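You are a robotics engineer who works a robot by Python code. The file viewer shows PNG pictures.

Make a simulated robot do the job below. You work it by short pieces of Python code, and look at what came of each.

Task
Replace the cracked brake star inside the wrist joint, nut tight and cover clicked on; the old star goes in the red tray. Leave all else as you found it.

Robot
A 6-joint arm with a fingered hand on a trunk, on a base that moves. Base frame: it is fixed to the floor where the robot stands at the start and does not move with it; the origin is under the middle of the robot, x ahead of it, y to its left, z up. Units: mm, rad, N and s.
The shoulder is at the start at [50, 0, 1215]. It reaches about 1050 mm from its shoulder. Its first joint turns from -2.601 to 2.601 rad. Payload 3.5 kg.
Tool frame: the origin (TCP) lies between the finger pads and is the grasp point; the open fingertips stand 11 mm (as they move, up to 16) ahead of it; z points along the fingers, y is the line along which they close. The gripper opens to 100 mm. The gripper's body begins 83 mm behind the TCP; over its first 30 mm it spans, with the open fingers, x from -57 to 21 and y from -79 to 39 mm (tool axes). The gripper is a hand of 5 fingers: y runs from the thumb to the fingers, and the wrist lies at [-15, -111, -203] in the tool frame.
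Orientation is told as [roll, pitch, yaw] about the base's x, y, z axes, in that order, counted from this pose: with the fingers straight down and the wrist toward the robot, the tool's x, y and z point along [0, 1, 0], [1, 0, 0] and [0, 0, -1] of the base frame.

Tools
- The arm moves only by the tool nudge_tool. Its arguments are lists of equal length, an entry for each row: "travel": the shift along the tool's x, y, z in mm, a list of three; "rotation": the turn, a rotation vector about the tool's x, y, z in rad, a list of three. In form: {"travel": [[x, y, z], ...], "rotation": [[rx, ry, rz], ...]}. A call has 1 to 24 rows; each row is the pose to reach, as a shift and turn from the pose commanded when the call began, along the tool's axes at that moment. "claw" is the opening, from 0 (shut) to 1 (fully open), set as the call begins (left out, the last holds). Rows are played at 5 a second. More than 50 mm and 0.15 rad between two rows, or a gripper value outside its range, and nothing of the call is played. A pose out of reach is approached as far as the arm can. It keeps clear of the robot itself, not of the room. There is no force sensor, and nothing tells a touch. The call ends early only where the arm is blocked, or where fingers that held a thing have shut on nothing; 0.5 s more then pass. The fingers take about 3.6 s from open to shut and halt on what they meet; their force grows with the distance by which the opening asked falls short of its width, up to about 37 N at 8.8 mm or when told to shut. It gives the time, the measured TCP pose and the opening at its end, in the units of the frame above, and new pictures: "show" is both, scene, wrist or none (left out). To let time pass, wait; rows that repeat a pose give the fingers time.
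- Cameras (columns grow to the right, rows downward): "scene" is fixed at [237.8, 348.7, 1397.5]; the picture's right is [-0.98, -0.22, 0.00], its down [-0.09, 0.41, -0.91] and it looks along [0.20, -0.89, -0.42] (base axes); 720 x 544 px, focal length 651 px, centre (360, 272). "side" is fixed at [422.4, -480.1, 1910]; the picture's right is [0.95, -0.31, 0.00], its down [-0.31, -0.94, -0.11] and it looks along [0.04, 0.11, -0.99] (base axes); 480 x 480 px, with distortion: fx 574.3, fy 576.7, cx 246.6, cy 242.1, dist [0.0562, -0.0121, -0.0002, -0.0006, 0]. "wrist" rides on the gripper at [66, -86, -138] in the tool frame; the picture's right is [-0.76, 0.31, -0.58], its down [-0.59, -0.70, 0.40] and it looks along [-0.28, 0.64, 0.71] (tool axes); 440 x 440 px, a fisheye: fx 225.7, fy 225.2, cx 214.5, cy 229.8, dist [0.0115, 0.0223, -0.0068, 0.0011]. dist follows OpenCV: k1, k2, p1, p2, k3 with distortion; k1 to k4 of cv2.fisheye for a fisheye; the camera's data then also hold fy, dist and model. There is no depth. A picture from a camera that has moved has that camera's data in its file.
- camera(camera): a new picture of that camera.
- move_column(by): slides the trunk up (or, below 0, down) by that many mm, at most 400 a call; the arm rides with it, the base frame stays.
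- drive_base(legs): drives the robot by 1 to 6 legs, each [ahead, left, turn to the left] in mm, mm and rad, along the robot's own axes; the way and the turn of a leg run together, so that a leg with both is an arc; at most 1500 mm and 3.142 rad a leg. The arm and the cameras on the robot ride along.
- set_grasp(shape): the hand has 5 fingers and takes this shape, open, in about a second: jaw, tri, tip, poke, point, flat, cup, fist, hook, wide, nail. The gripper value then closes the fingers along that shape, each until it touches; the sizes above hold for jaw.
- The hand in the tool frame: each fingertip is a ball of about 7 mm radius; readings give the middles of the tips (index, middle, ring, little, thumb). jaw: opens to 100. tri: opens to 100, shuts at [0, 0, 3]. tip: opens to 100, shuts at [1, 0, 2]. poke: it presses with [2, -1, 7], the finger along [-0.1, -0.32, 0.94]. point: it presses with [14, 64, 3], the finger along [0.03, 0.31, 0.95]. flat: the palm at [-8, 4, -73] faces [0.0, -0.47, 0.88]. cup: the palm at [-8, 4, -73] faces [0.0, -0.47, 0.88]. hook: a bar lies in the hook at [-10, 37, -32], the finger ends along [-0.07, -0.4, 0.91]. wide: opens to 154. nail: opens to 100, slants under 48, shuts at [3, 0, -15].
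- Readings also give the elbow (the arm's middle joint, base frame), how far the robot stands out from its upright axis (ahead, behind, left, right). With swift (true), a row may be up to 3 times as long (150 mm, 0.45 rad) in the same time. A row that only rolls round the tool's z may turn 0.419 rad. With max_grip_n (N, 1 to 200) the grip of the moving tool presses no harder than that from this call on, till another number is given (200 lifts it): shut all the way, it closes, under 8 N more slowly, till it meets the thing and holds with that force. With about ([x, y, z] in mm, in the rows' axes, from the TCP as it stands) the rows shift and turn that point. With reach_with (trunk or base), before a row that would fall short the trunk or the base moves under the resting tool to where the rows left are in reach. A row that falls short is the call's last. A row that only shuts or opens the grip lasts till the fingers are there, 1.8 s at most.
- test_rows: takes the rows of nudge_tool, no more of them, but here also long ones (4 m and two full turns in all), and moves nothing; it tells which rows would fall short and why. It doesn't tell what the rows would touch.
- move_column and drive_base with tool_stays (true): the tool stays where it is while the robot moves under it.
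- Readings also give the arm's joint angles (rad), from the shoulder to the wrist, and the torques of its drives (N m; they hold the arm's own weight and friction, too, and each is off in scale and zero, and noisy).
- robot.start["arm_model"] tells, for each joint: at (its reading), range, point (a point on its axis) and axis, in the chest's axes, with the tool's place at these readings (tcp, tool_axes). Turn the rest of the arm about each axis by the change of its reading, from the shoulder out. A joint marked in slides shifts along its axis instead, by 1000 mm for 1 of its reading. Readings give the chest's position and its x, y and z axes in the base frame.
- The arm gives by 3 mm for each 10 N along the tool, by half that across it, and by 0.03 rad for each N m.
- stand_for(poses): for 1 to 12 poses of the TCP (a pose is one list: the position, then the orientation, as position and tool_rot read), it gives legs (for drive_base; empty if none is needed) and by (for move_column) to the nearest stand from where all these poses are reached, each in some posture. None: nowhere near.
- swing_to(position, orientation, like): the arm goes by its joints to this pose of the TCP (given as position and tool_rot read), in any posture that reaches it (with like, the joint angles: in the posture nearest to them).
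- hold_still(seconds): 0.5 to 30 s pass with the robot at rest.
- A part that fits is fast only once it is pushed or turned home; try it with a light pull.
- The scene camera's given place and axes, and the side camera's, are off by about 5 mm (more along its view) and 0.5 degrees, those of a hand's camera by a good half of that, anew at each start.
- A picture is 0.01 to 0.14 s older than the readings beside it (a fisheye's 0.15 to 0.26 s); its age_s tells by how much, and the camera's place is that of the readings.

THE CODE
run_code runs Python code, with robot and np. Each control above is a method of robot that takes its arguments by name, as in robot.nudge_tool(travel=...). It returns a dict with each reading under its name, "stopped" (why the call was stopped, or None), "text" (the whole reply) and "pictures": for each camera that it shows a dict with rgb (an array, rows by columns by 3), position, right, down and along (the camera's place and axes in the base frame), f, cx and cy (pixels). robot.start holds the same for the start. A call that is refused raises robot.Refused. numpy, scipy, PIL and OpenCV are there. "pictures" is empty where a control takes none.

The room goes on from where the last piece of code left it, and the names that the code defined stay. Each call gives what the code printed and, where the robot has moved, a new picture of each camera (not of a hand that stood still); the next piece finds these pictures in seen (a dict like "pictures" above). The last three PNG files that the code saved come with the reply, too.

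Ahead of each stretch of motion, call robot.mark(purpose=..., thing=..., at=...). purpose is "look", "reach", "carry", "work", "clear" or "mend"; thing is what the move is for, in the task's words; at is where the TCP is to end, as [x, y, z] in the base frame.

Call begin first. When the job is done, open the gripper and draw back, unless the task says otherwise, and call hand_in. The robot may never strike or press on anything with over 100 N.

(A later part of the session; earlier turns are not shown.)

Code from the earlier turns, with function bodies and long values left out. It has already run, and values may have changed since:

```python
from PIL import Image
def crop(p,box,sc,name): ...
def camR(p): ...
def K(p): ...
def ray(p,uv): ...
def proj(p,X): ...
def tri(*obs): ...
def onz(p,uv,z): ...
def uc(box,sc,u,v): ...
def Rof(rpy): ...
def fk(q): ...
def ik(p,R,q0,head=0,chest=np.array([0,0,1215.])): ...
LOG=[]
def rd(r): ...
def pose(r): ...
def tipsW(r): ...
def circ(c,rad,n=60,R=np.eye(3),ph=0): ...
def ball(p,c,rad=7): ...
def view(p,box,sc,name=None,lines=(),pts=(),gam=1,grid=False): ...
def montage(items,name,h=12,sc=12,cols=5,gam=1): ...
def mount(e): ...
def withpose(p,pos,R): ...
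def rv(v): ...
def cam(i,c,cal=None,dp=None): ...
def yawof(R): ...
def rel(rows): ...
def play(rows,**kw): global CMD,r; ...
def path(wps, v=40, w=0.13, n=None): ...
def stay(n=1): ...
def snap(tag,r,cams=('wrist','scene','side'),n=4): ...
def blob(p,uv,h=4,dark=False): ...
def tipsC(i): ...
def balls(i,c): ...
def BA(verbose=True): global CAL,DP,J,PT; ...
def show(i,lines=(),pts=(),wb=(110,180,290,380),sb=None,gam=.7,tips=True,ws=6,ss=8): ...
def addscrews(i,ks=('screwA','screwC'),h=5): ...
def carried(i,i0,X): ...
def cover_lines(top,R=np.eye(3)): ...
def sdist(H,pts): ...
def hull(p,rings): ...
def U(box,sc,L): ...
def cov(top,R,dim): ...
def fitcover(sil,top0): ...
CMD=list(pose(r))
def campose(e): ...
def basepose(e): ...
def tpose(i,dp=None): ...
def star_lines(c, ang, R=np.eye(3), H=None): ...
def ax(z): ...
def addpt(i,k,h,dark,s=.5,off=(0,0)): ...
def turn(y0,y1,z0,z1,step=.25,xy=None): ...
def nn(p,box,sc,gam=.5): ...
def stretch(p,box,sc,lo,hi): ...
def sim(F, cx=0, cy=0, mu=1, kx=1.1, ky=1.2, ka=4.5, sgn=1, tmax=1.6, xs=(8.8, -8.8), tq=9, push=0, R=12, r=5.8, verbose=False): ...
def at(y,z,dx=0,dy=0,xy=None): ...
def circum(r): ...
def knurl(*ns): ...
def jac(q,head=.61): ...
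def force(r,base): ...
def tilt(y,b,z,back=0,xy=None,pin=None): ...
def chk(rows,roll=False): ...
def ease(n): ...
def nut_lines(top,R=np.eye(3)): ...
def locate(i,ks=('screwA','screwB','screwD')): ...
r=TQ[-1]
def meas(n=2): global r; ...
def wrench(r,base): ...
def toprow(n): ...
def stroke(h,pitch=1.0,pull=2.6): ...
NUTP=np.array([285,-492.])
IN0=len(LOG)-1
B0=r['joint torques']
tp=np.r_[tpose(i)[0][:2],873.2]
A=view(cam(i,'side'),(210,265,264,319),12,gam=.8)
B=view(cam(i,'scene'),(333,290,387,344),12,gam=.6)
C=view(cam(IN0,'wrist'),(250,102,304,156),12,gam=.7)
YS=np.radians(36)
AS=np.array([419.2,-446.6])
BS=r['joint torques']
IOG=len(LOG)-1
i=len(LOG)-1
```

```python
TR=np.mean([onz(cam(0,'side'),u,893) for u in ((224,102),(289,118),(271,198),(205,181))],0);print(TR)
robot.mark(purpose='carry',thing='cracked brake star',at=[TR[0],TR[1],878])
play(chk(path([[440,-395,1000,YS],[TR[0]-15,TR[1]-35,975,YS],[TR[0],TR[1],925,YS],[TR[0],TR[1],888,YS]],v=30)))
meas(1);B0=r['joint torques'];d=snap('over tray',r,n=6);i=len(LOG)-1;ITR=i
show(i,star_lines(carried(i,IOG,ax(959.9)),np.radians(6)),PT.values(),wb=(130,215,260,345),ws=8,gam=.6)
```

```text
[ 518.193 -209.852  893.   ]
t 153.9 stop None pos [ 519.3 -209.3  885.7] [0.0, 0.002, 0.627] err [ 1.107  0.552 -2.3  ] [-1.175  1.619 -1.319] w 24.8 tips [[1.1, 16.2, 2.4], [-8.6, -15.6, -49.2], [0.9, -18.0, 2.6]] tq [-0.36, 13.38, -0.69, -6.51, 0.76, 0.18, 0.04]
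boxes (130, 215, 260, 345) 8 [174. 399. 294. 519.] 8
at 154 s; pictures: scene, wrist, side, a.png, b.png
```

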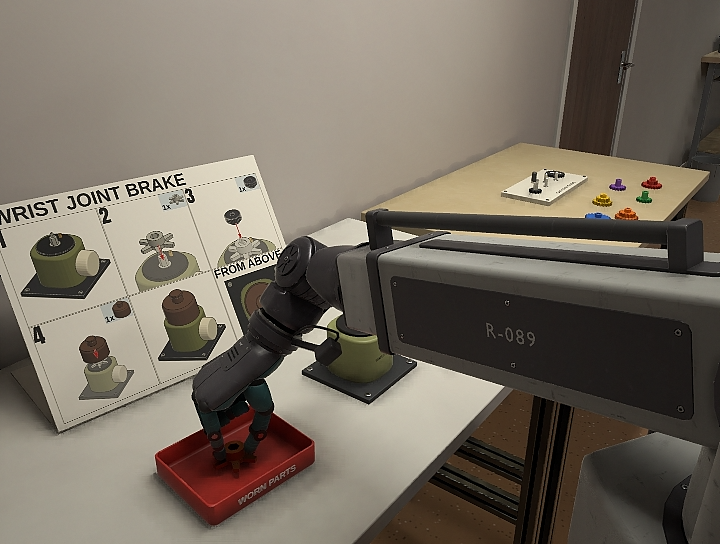

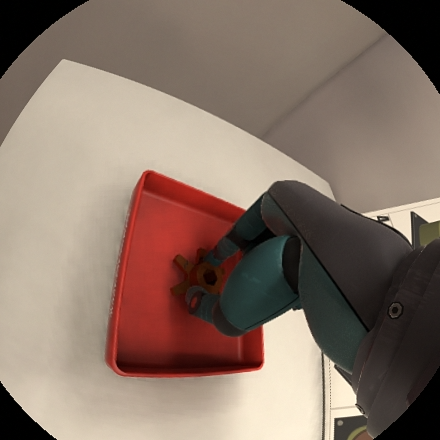

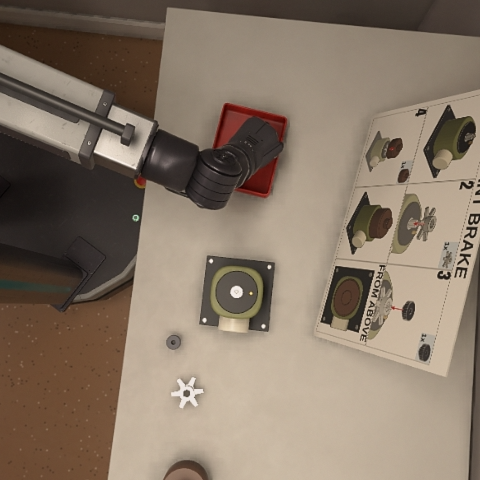

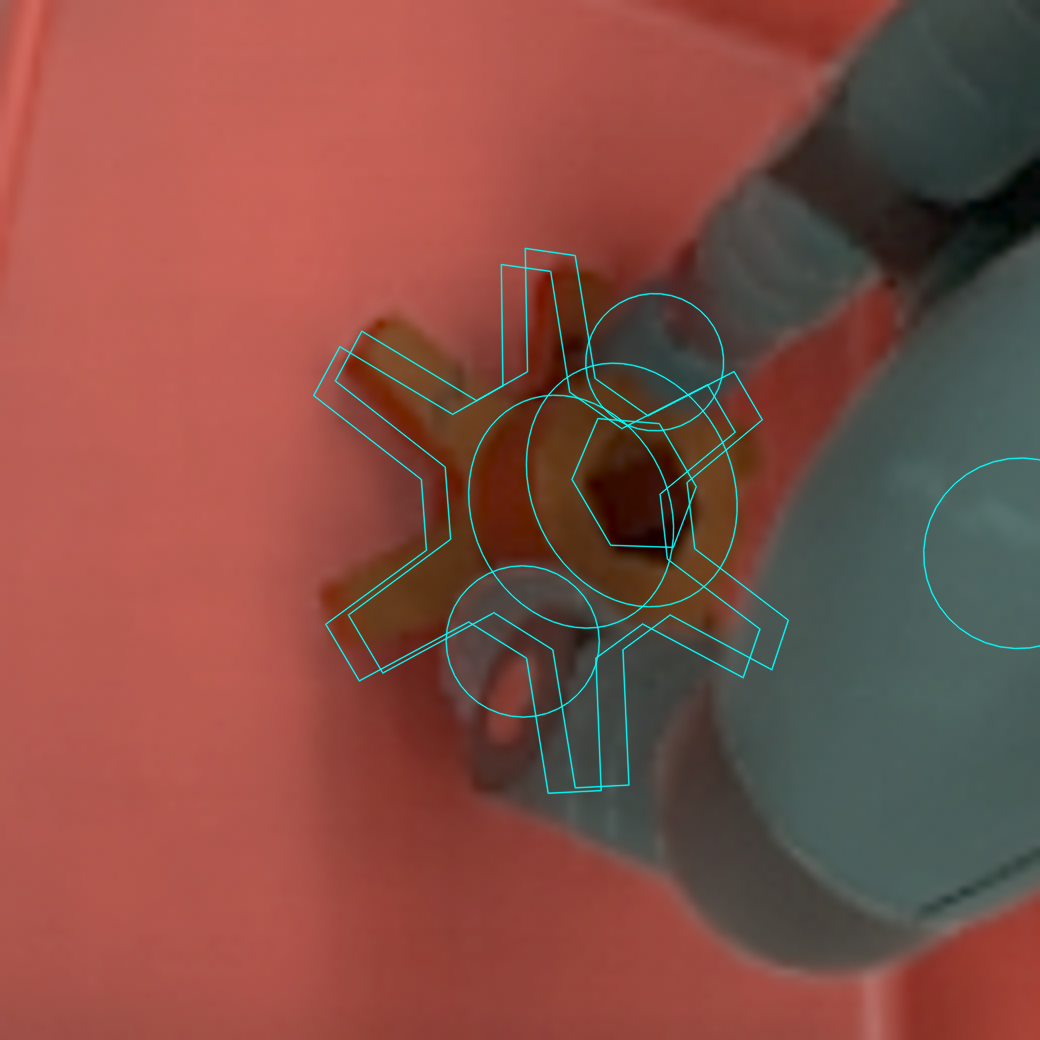

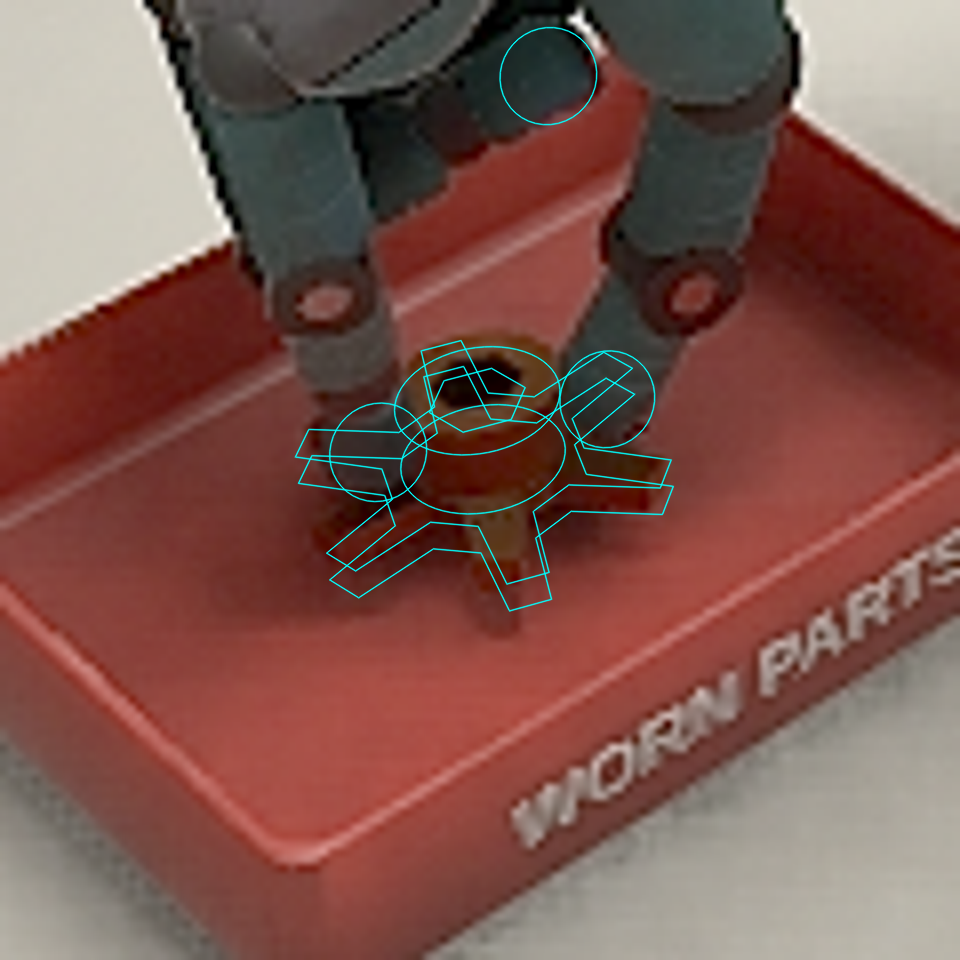

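```python
play([at(YS,z,xy=TR[:2]) for z in (883.5,880.3,878.8)]);meas(1);wrench(r,B0)
robot.mark(purpose='clear',thing='cracked brake star',at=[TR[0],TR[1],879])
play(stay(1),claw=.36)
d=snap('in tray',r,n=3);i=len(LOG)-1
def avgpic(c,n=8):
    ps=[robot.camera(camera=c)['pictures'][c] for _ in range(n)];q=dict(ps[-1]);q['rgb']=np.round(np.mean([p['rgb'] for p in ps],0)).astype(np.uint8);return q
d['side']=avgpic('side')
A=view(cam(i,'side'),(216,271,258,313),18,None,[circ(ax(960),12/3**.5,6,ph=np.radians(36))],gam=1.5);B=view(cam(i,'side'),(165,372,207,414),18,None,star_lines(PT['star'],np.radians(48.6))[2:4],gam=1.5)
Image.fromarray(np.hstack([A,B])).save('a.png')
view(cam(i,'scene'),(190,420,290,500),9,'b.png',gam=.6);
```

```text
t 155.2 stop None pos [ 519.4 -210.2  879.9] [0.0, 0.0, 0.627] err [ 1.207 -0.348  1.1  ] [ 0.     0.    -1.319] w 19.6 tips [[0.8, 16.2, 2.8], [-8.6, -15.6, -49.2], [1.0, -18.3, 2.8]] tq [-0.11, 11.49, -1.04, -6.86, 0.61, -0.1, -0.06]
F tool [0.5 0.4 2.2] T 0.2 nut in tool [-133.3 -219.5  -90. ] tips [0.8, 16.2, 2.8] [1.0, -18.3, 2.8] dt [-0.81 -0.72  0.28 -0.26 -0.11  0.04]
t 157.4 stop None pos [ 520.3 -210.2  878.8] [0.0, 0.002, 0.627] err [ 2.107 -0.348  0.   ] [-1.175  1.619 -1.319] w 32.6 tips [[0.0, 25.1, 3.4], [-8.6, -12.6, -32.8], [-0.2, -27.1, 2.5]] tq [-0.73, 12.74, -1.5, -6.88, 0.82, 0.06, -0.1]
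at 157 s; pictures: scene, wrist, side, a.png, b.png
```

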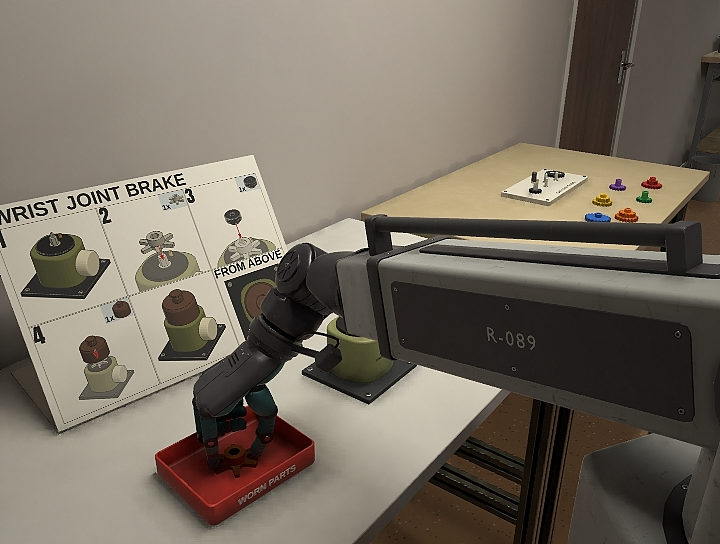

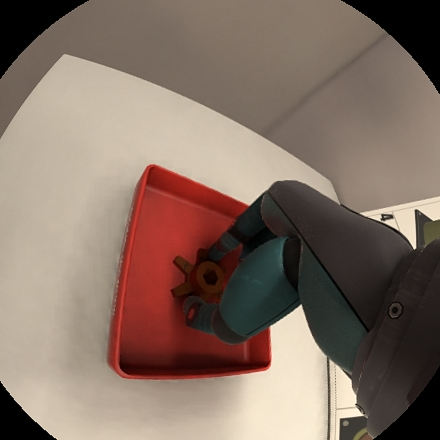

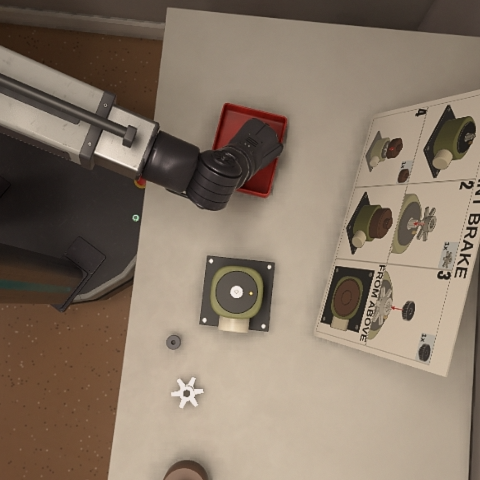

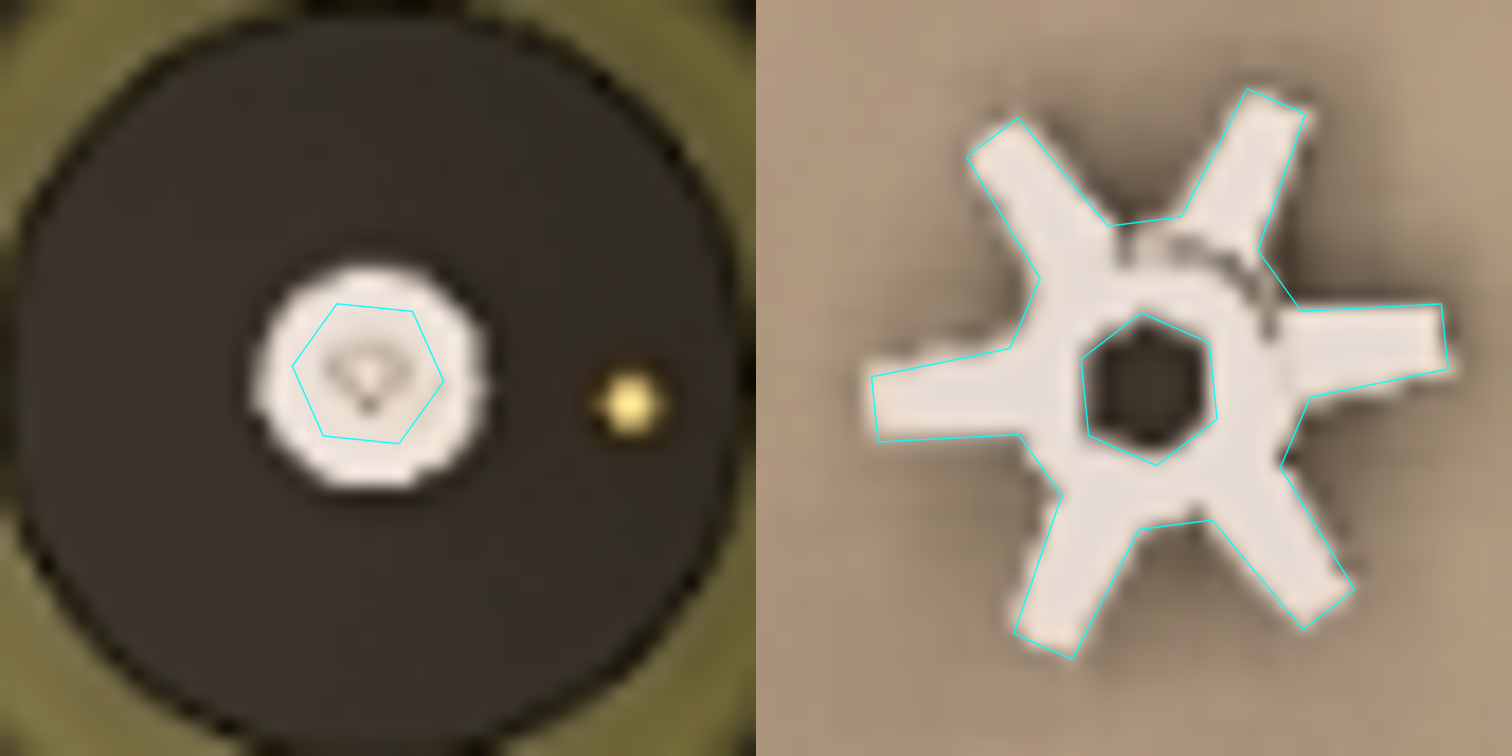

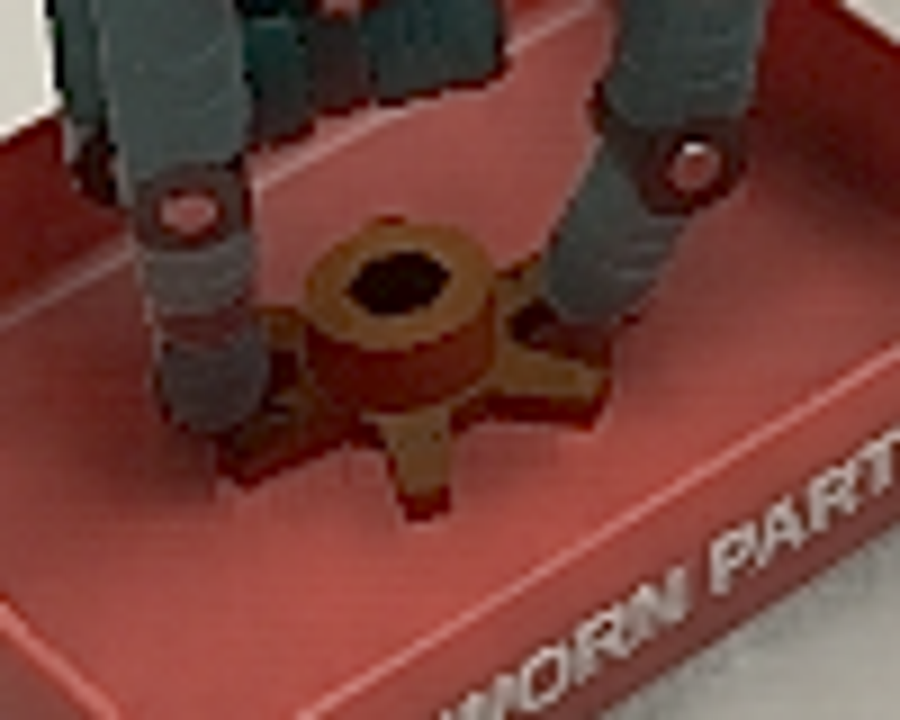

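```python
YN=np.radians(18.6);SN=PT['star'][:2]-[.3,.8];print(PT['star'])
robot.mark(purpose='reach',thing='new brake star',at=[*SN,873.3])
play(chk(path([[TR[0],TR[1],915,YS],[475,-290,1005,.6],[345,-480,1015,.42],[*(SN+[3,8]),940,YN],[*SN,895,YN]],v=40)))
meas(1);BN=r['joint torques'];d=snap('over new star',r,n=8);i=len(LOG)-1;INO=i
print(tpose(i)[0]-CMD[0])
show(i,star_lines(PT['star'],np.radians(48.6)),PT.values(),wb=(130,215,260,345),ws=8,gam=1)
```

```text
[ 283.045 -584.041  876.037]
t 161.4 stop None pos [ 282.6 -584.1  894.4] [0.003, -0.001, 0.326] err [-0.145  0.741 -0.6  ] [3.162 0.011 1.37 ] w 32.5 tips [[0.0, 25.1, 3.4], [-7.7, -12.6, -32.4], [-0.2, -27.1, 2.5]] tq [-0.41, 16.58, -0.98, -4.34, 0.72, -0.06, -0.06]
[-1.082 -0.074  0.418]
boxes (130, 215, 260, 345) 8 [402. 266. 522. 386.] 8
at 162 s; pictures: scene, wrist, side, a.png, b.png
```

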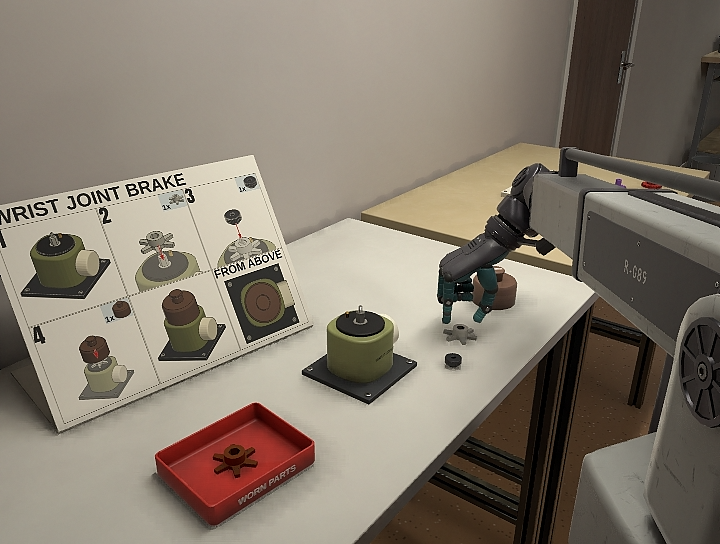

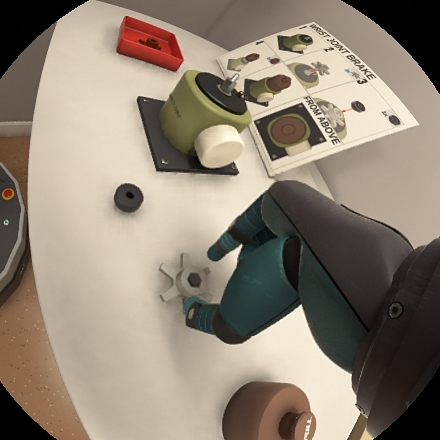

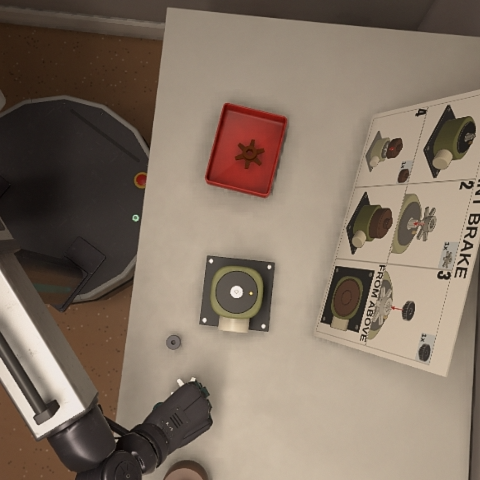

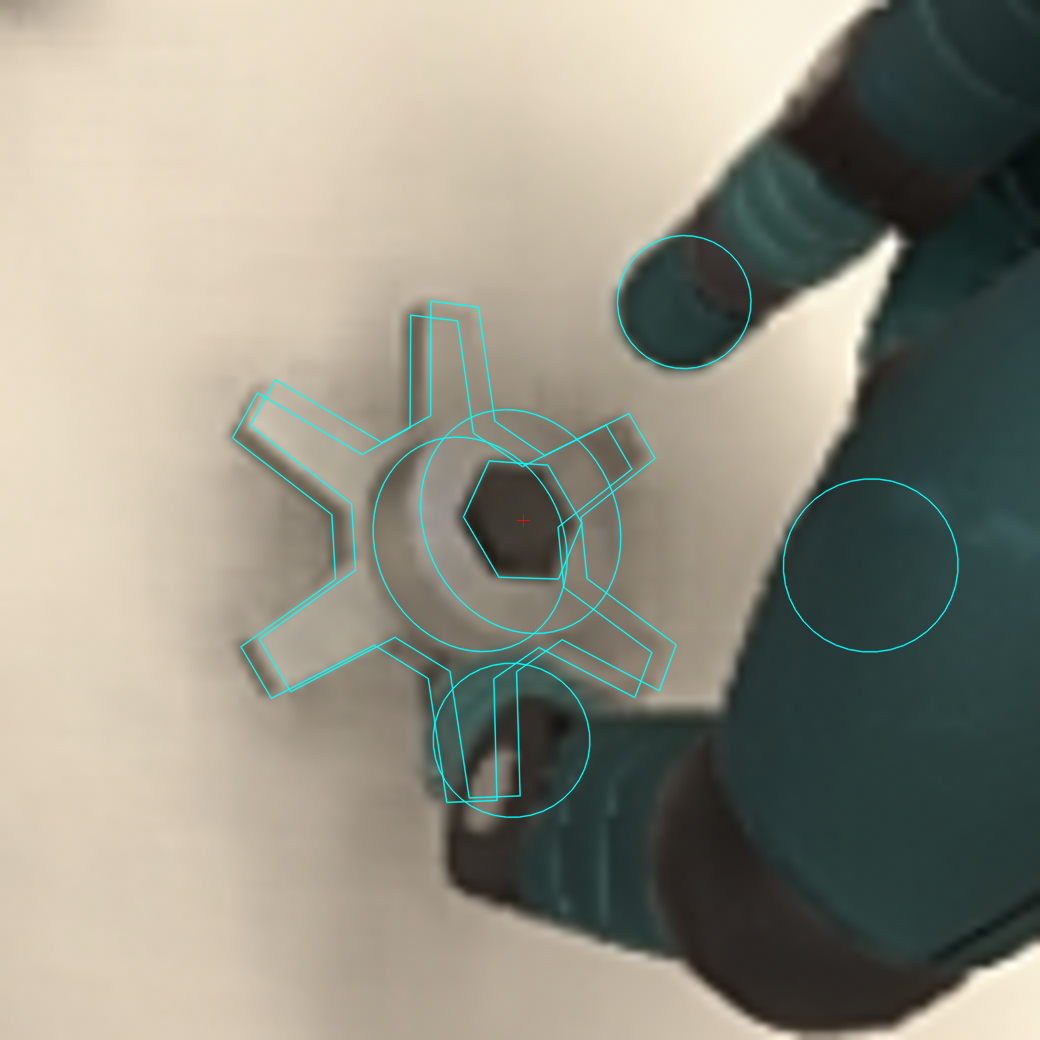

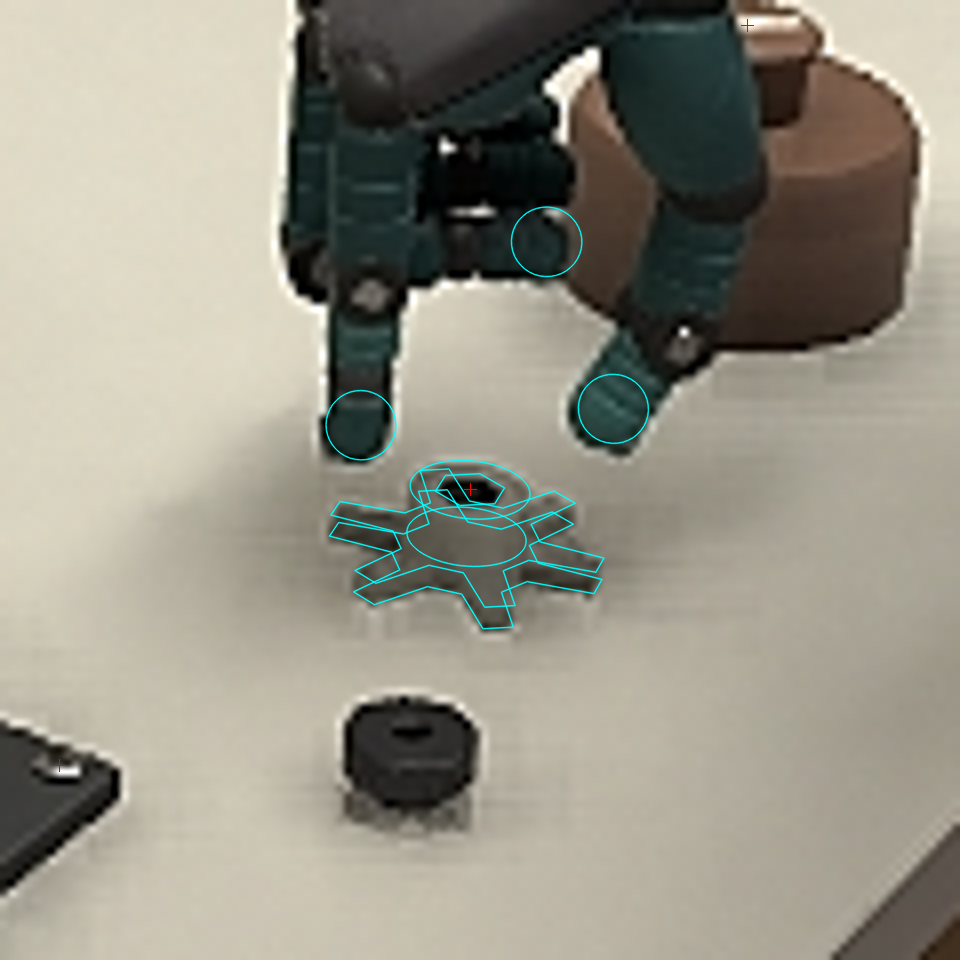

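```python
SN=SN+[1.2,.45]
play([at(YN,z,xy=SN) for z in (889,881,875.5,873)])
play(stay(1),claw=0,max_grip_n=7)
meas(1);wrench(r,BN);d=snap('new star grip',r,n=8);i=len(LOG)-1;ING=i
print(tpose(i)[0]-CMD[0])
show(i,star_lines(PT['star'],np.radians(48.6)),PT.values(),wb=(130,215,260,345),ws=8,gam=1)
A=view(cam(INO,'wrist'),(208,62,256,110),14,gam=.7);B=view(cam(INO,'scene'),(336,295,384,343),14,gam=.7)
Image.fromarray(np.hstack([A,B])).save('c.png')
```

```text
t 163.1 stop None pos [ 282.7 -584.4  872.4] [0.003, -0.001, 0.326] err [-1.245 -0.009 -0.6  ] [3.162 0.011 1.37 ] w 32.5 tips [[0.0, 25.1, 3.4], [-7.7, -12.6, -32.4], [-0.2, -27.1, 2.5]] tq [-1.67, 16.35, -1.07, -5.53, 0.83, -0.08, 0.01]
t 164.4 stop None pos [ 283.2 -584.2  872.5] [0.001, -0.001, 0.326] err [-0.745  0.191 -0.5  ] [ 1.267 -0.628  1.369] w 27.0 tips [[1.0, 17.4, 4.3], [-7.6, -13.7, -36.9], [-0.2, -20.6, 2.0]] tq [0.18, 16.28, -1.64, -5.01, 0.7, -0.23, 0.03]
F tool [0.5 0.4 1.1] T -0.15 nut in tool [ 86.4 173.7 -97.2] tips [-0.2, 17.6, 4.2] [-0.2, -20.6, 2.0] dt [-0.34 -0.85 -0.98 -0.08  0.05  0.01]
[-0.623 -0.381 -0.35 ]
boxes (130, 215, 260, 345) 8 [400. 278. 520. 398.] 8
at 165 s; pictures: scene, wrist, side, a.png, b.png, c.png
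```

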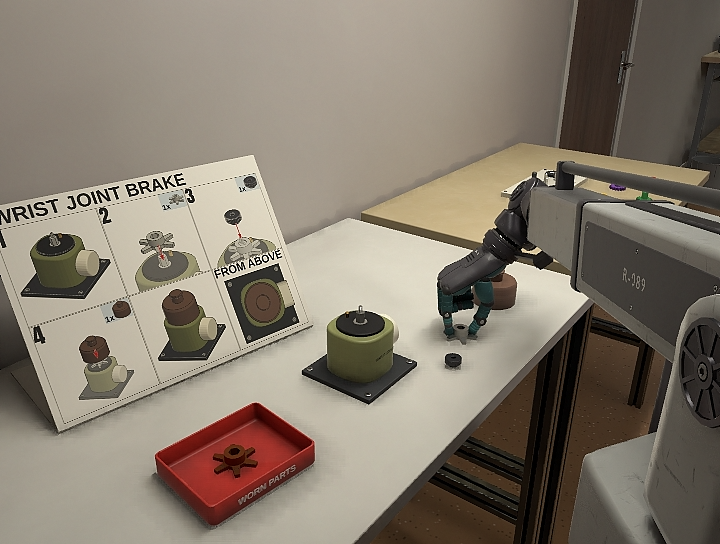

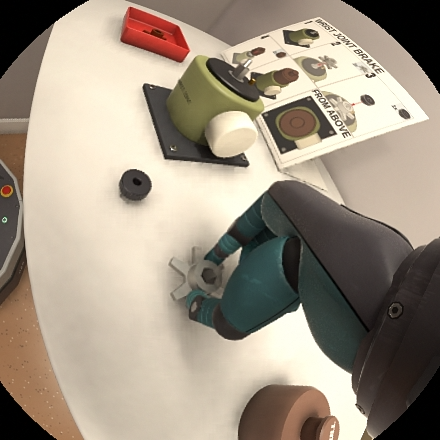

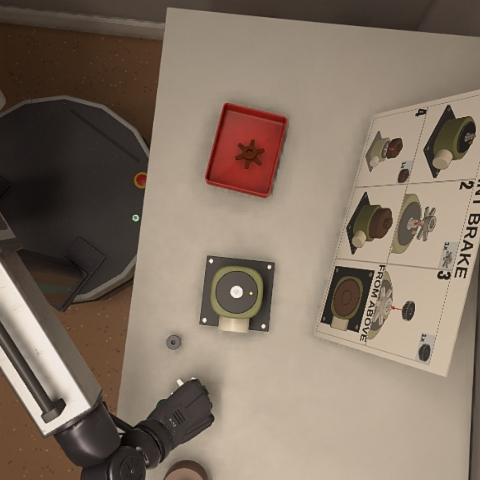

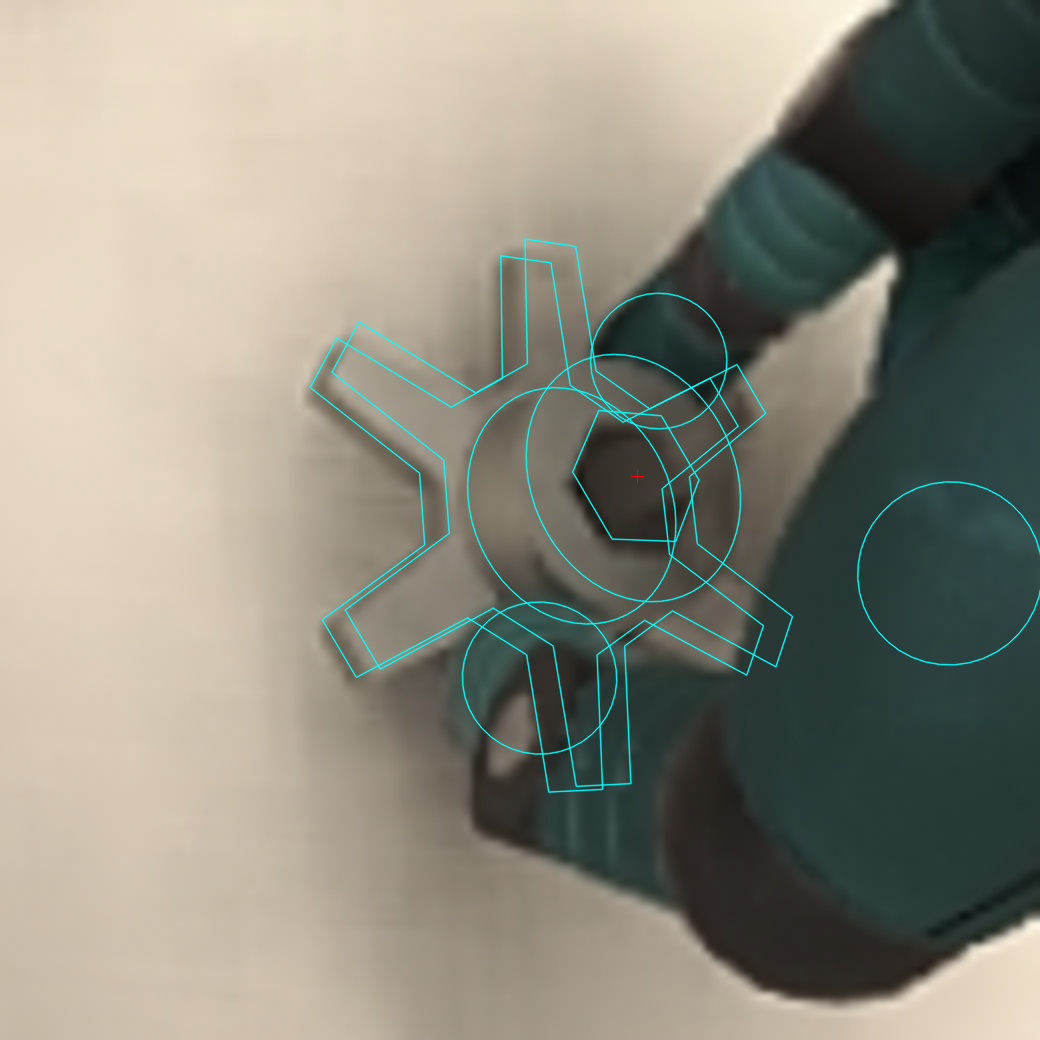

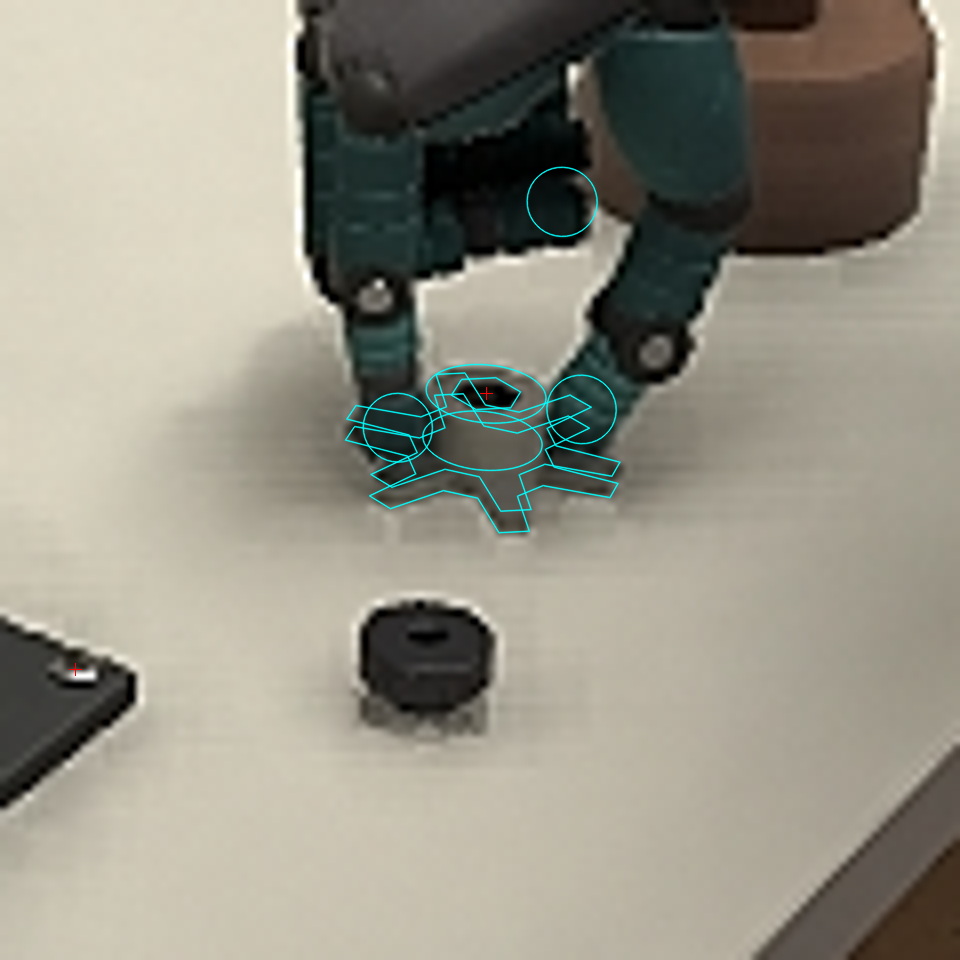

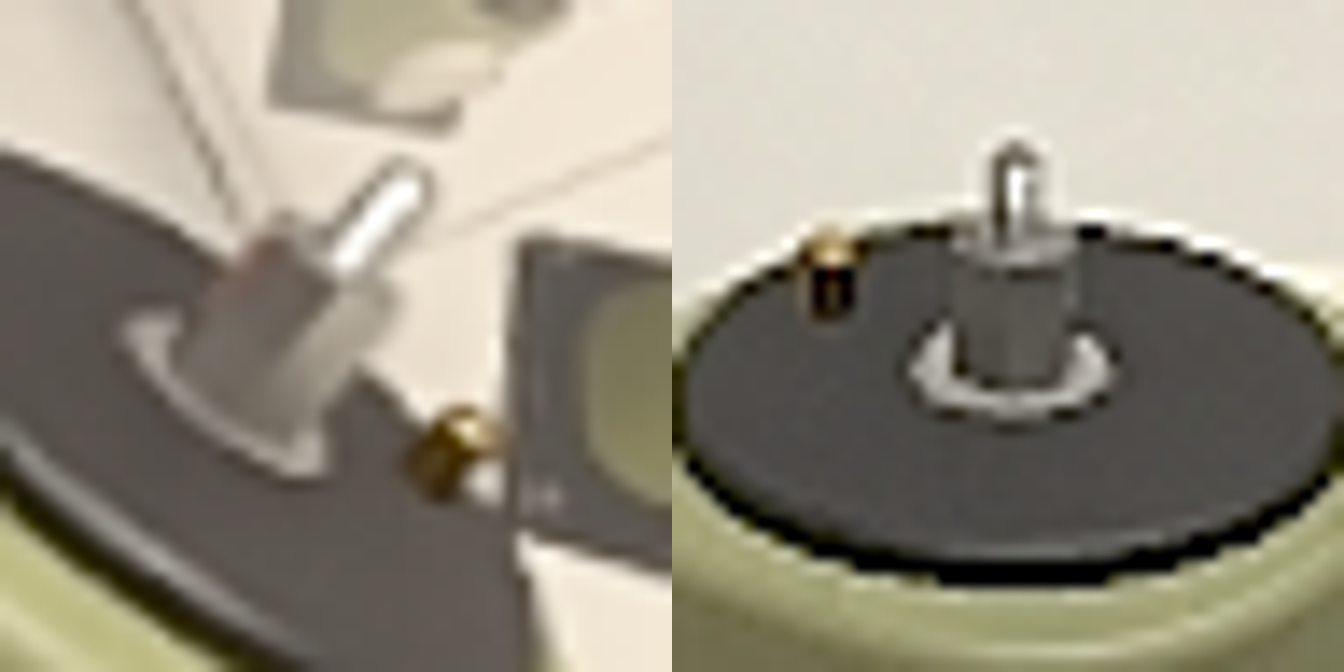

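```python
robot.mark(purpose='carry',thing='new brake star',at=[*AS,957])
play([at(YN,z,xy=SN) for z in (875,880,888,897,903)])
meas(1);d=snap('new star up',r,n=8);i=len(LOG)-1;INU=i
show(i,star_lines(carried(i,ING,PT['star']),np.radians(48.6)),[],wb=(130,215,260,345),ws=8,gam=1)
Image.fromarray(np.hstack([view(cam(n,'wrist'),(160,235,240,315),10) for n in (ING,i)])).save('c.png')
```

```text
t 166.5 stop None pos [ 284.  -584.3  903.4] [0.001, -0.001, 0.326] err [0.055 0.091 0.4  ] [ 1.267 -0.628  1.369] w 20.7 tips [[0.1, 16.5, 2.8], [-7.9, -15.5, -48.5], [-0.4, -19.2, 2.8]] tq [-0.05, 17.39, -0.87, -4.1, 0.79, -0.31, -0.1]
boxes (130, 215, 260, 345) 8 [401. 262. 521. 382.] 8
at 167 s; pictures: scene, wrist, side, a.png, b.png, c.png
```

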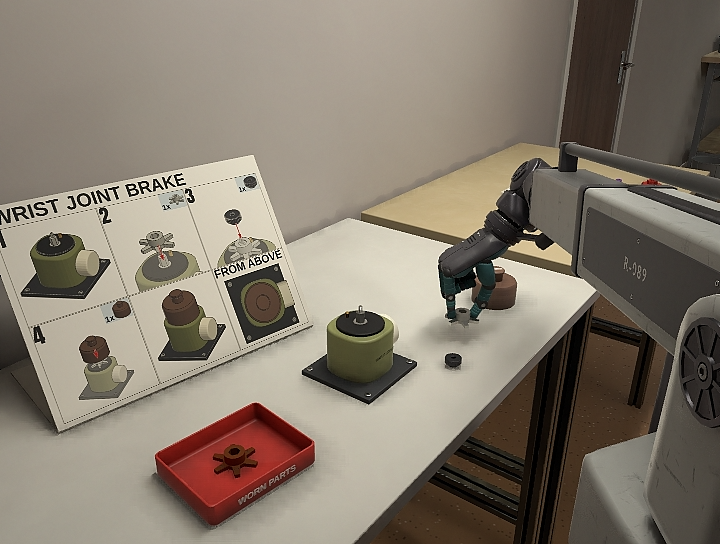

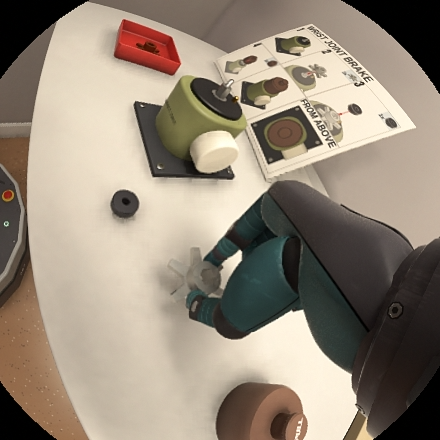

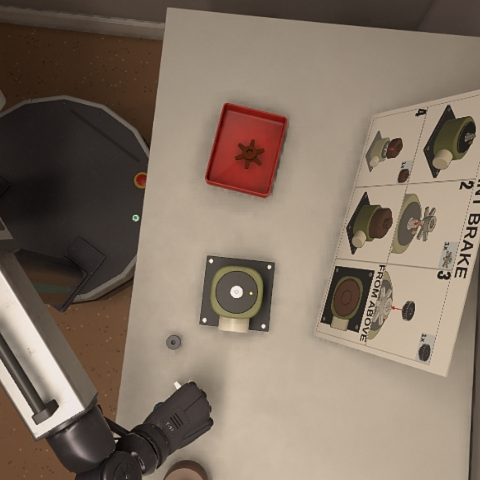

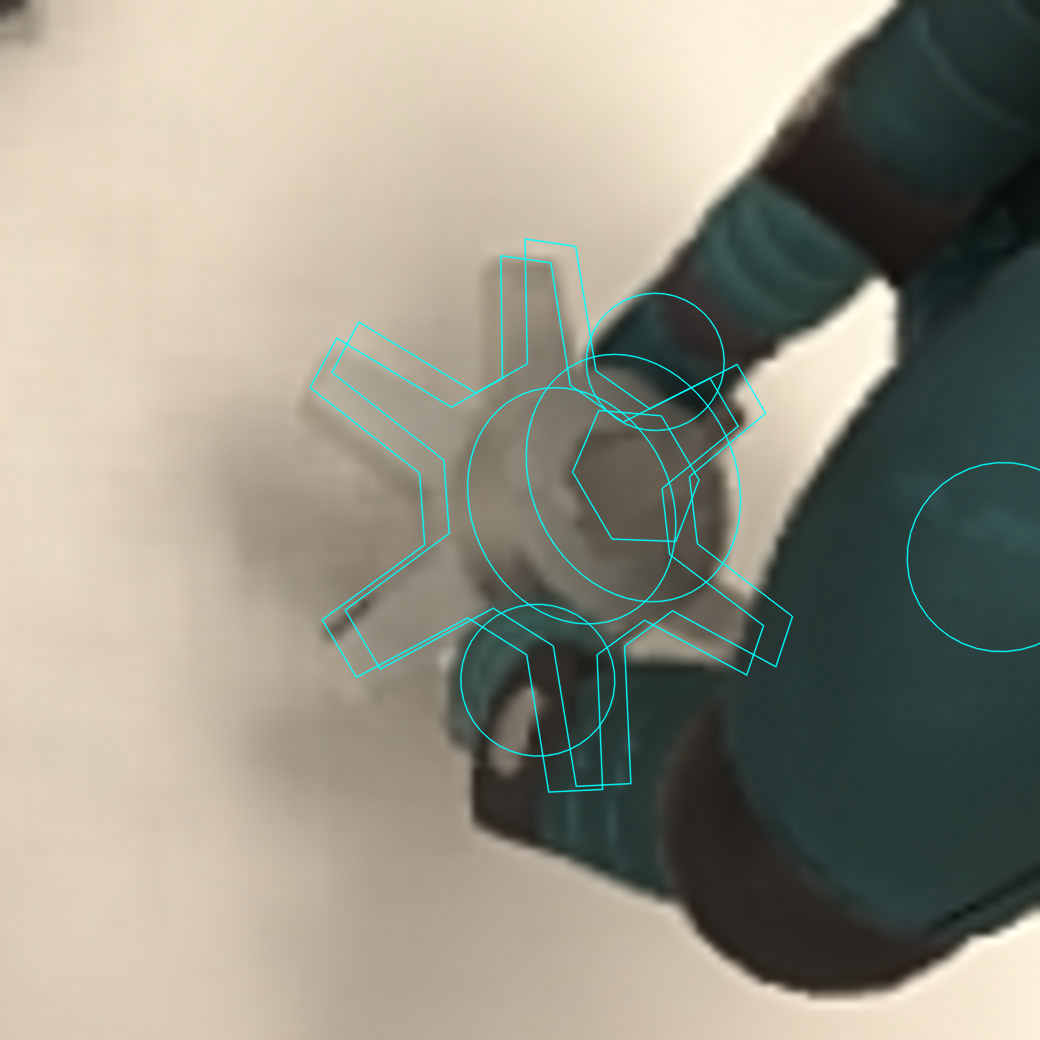

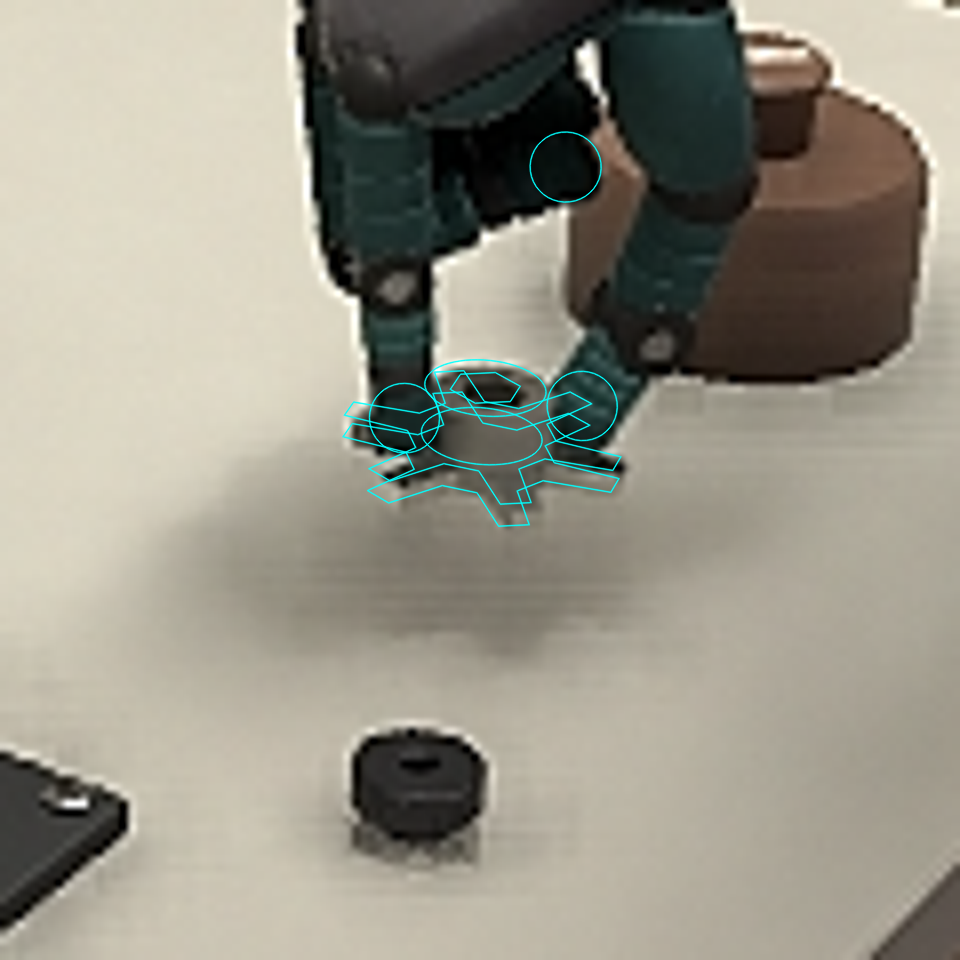

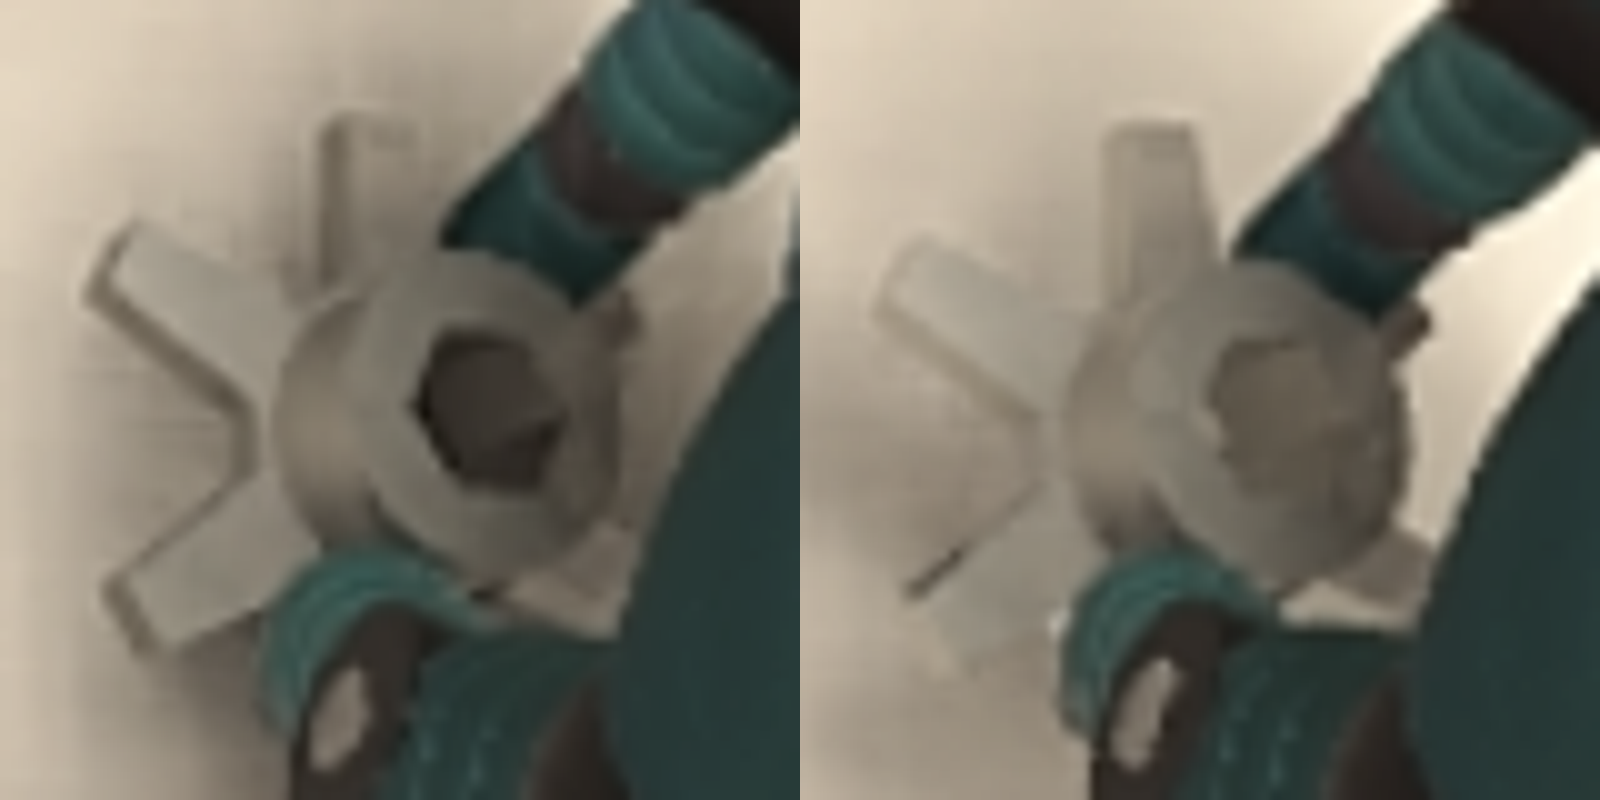

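```python
AS2=AS+(Rof([0,0,YS])@[0,1.7,0])[:2]
play(chk(path([[*(SN+[8,8]),950,.36],[345,-520,1002,.5],[*(AS2-[12,12]),1002,YS],[*AS2,987,YS]],v=26)))
meas(1);BS=r['joint torques'];d=snap('star over shaft',r,n=10);i=len(LOG)-1;ISO=i
print(tpose(i)[0]-CMD[0])
show(i,[],[],wb=(120,215,260,345),ws=9,gam=.8,tips=False,sb=(325,275,395,345),ss=15)
```

```text
t 169.8 stop None pos [ 422.3 -446.2  986.3] [0.0, 0.001, 0.626] err [ 1.725 -0.599 -0.7  ] [-0.587  0.81  -2.319] w 20.6 tips [[0.8, 16.2, 2.7], [-8.4, -15.6, -47.6], [-0.3, -20.7, 2.4]] tq [0.06, 16.32, -0.74, -1.42, 0.94, -0.15, -0.05]
[ 0.878 -0.421 -0.016]
boxes (120, 215, 260, 345) 9 [325 275 395 345] 15
at 170 s; pictures: scene, wrist, side, a.png, b.png
```

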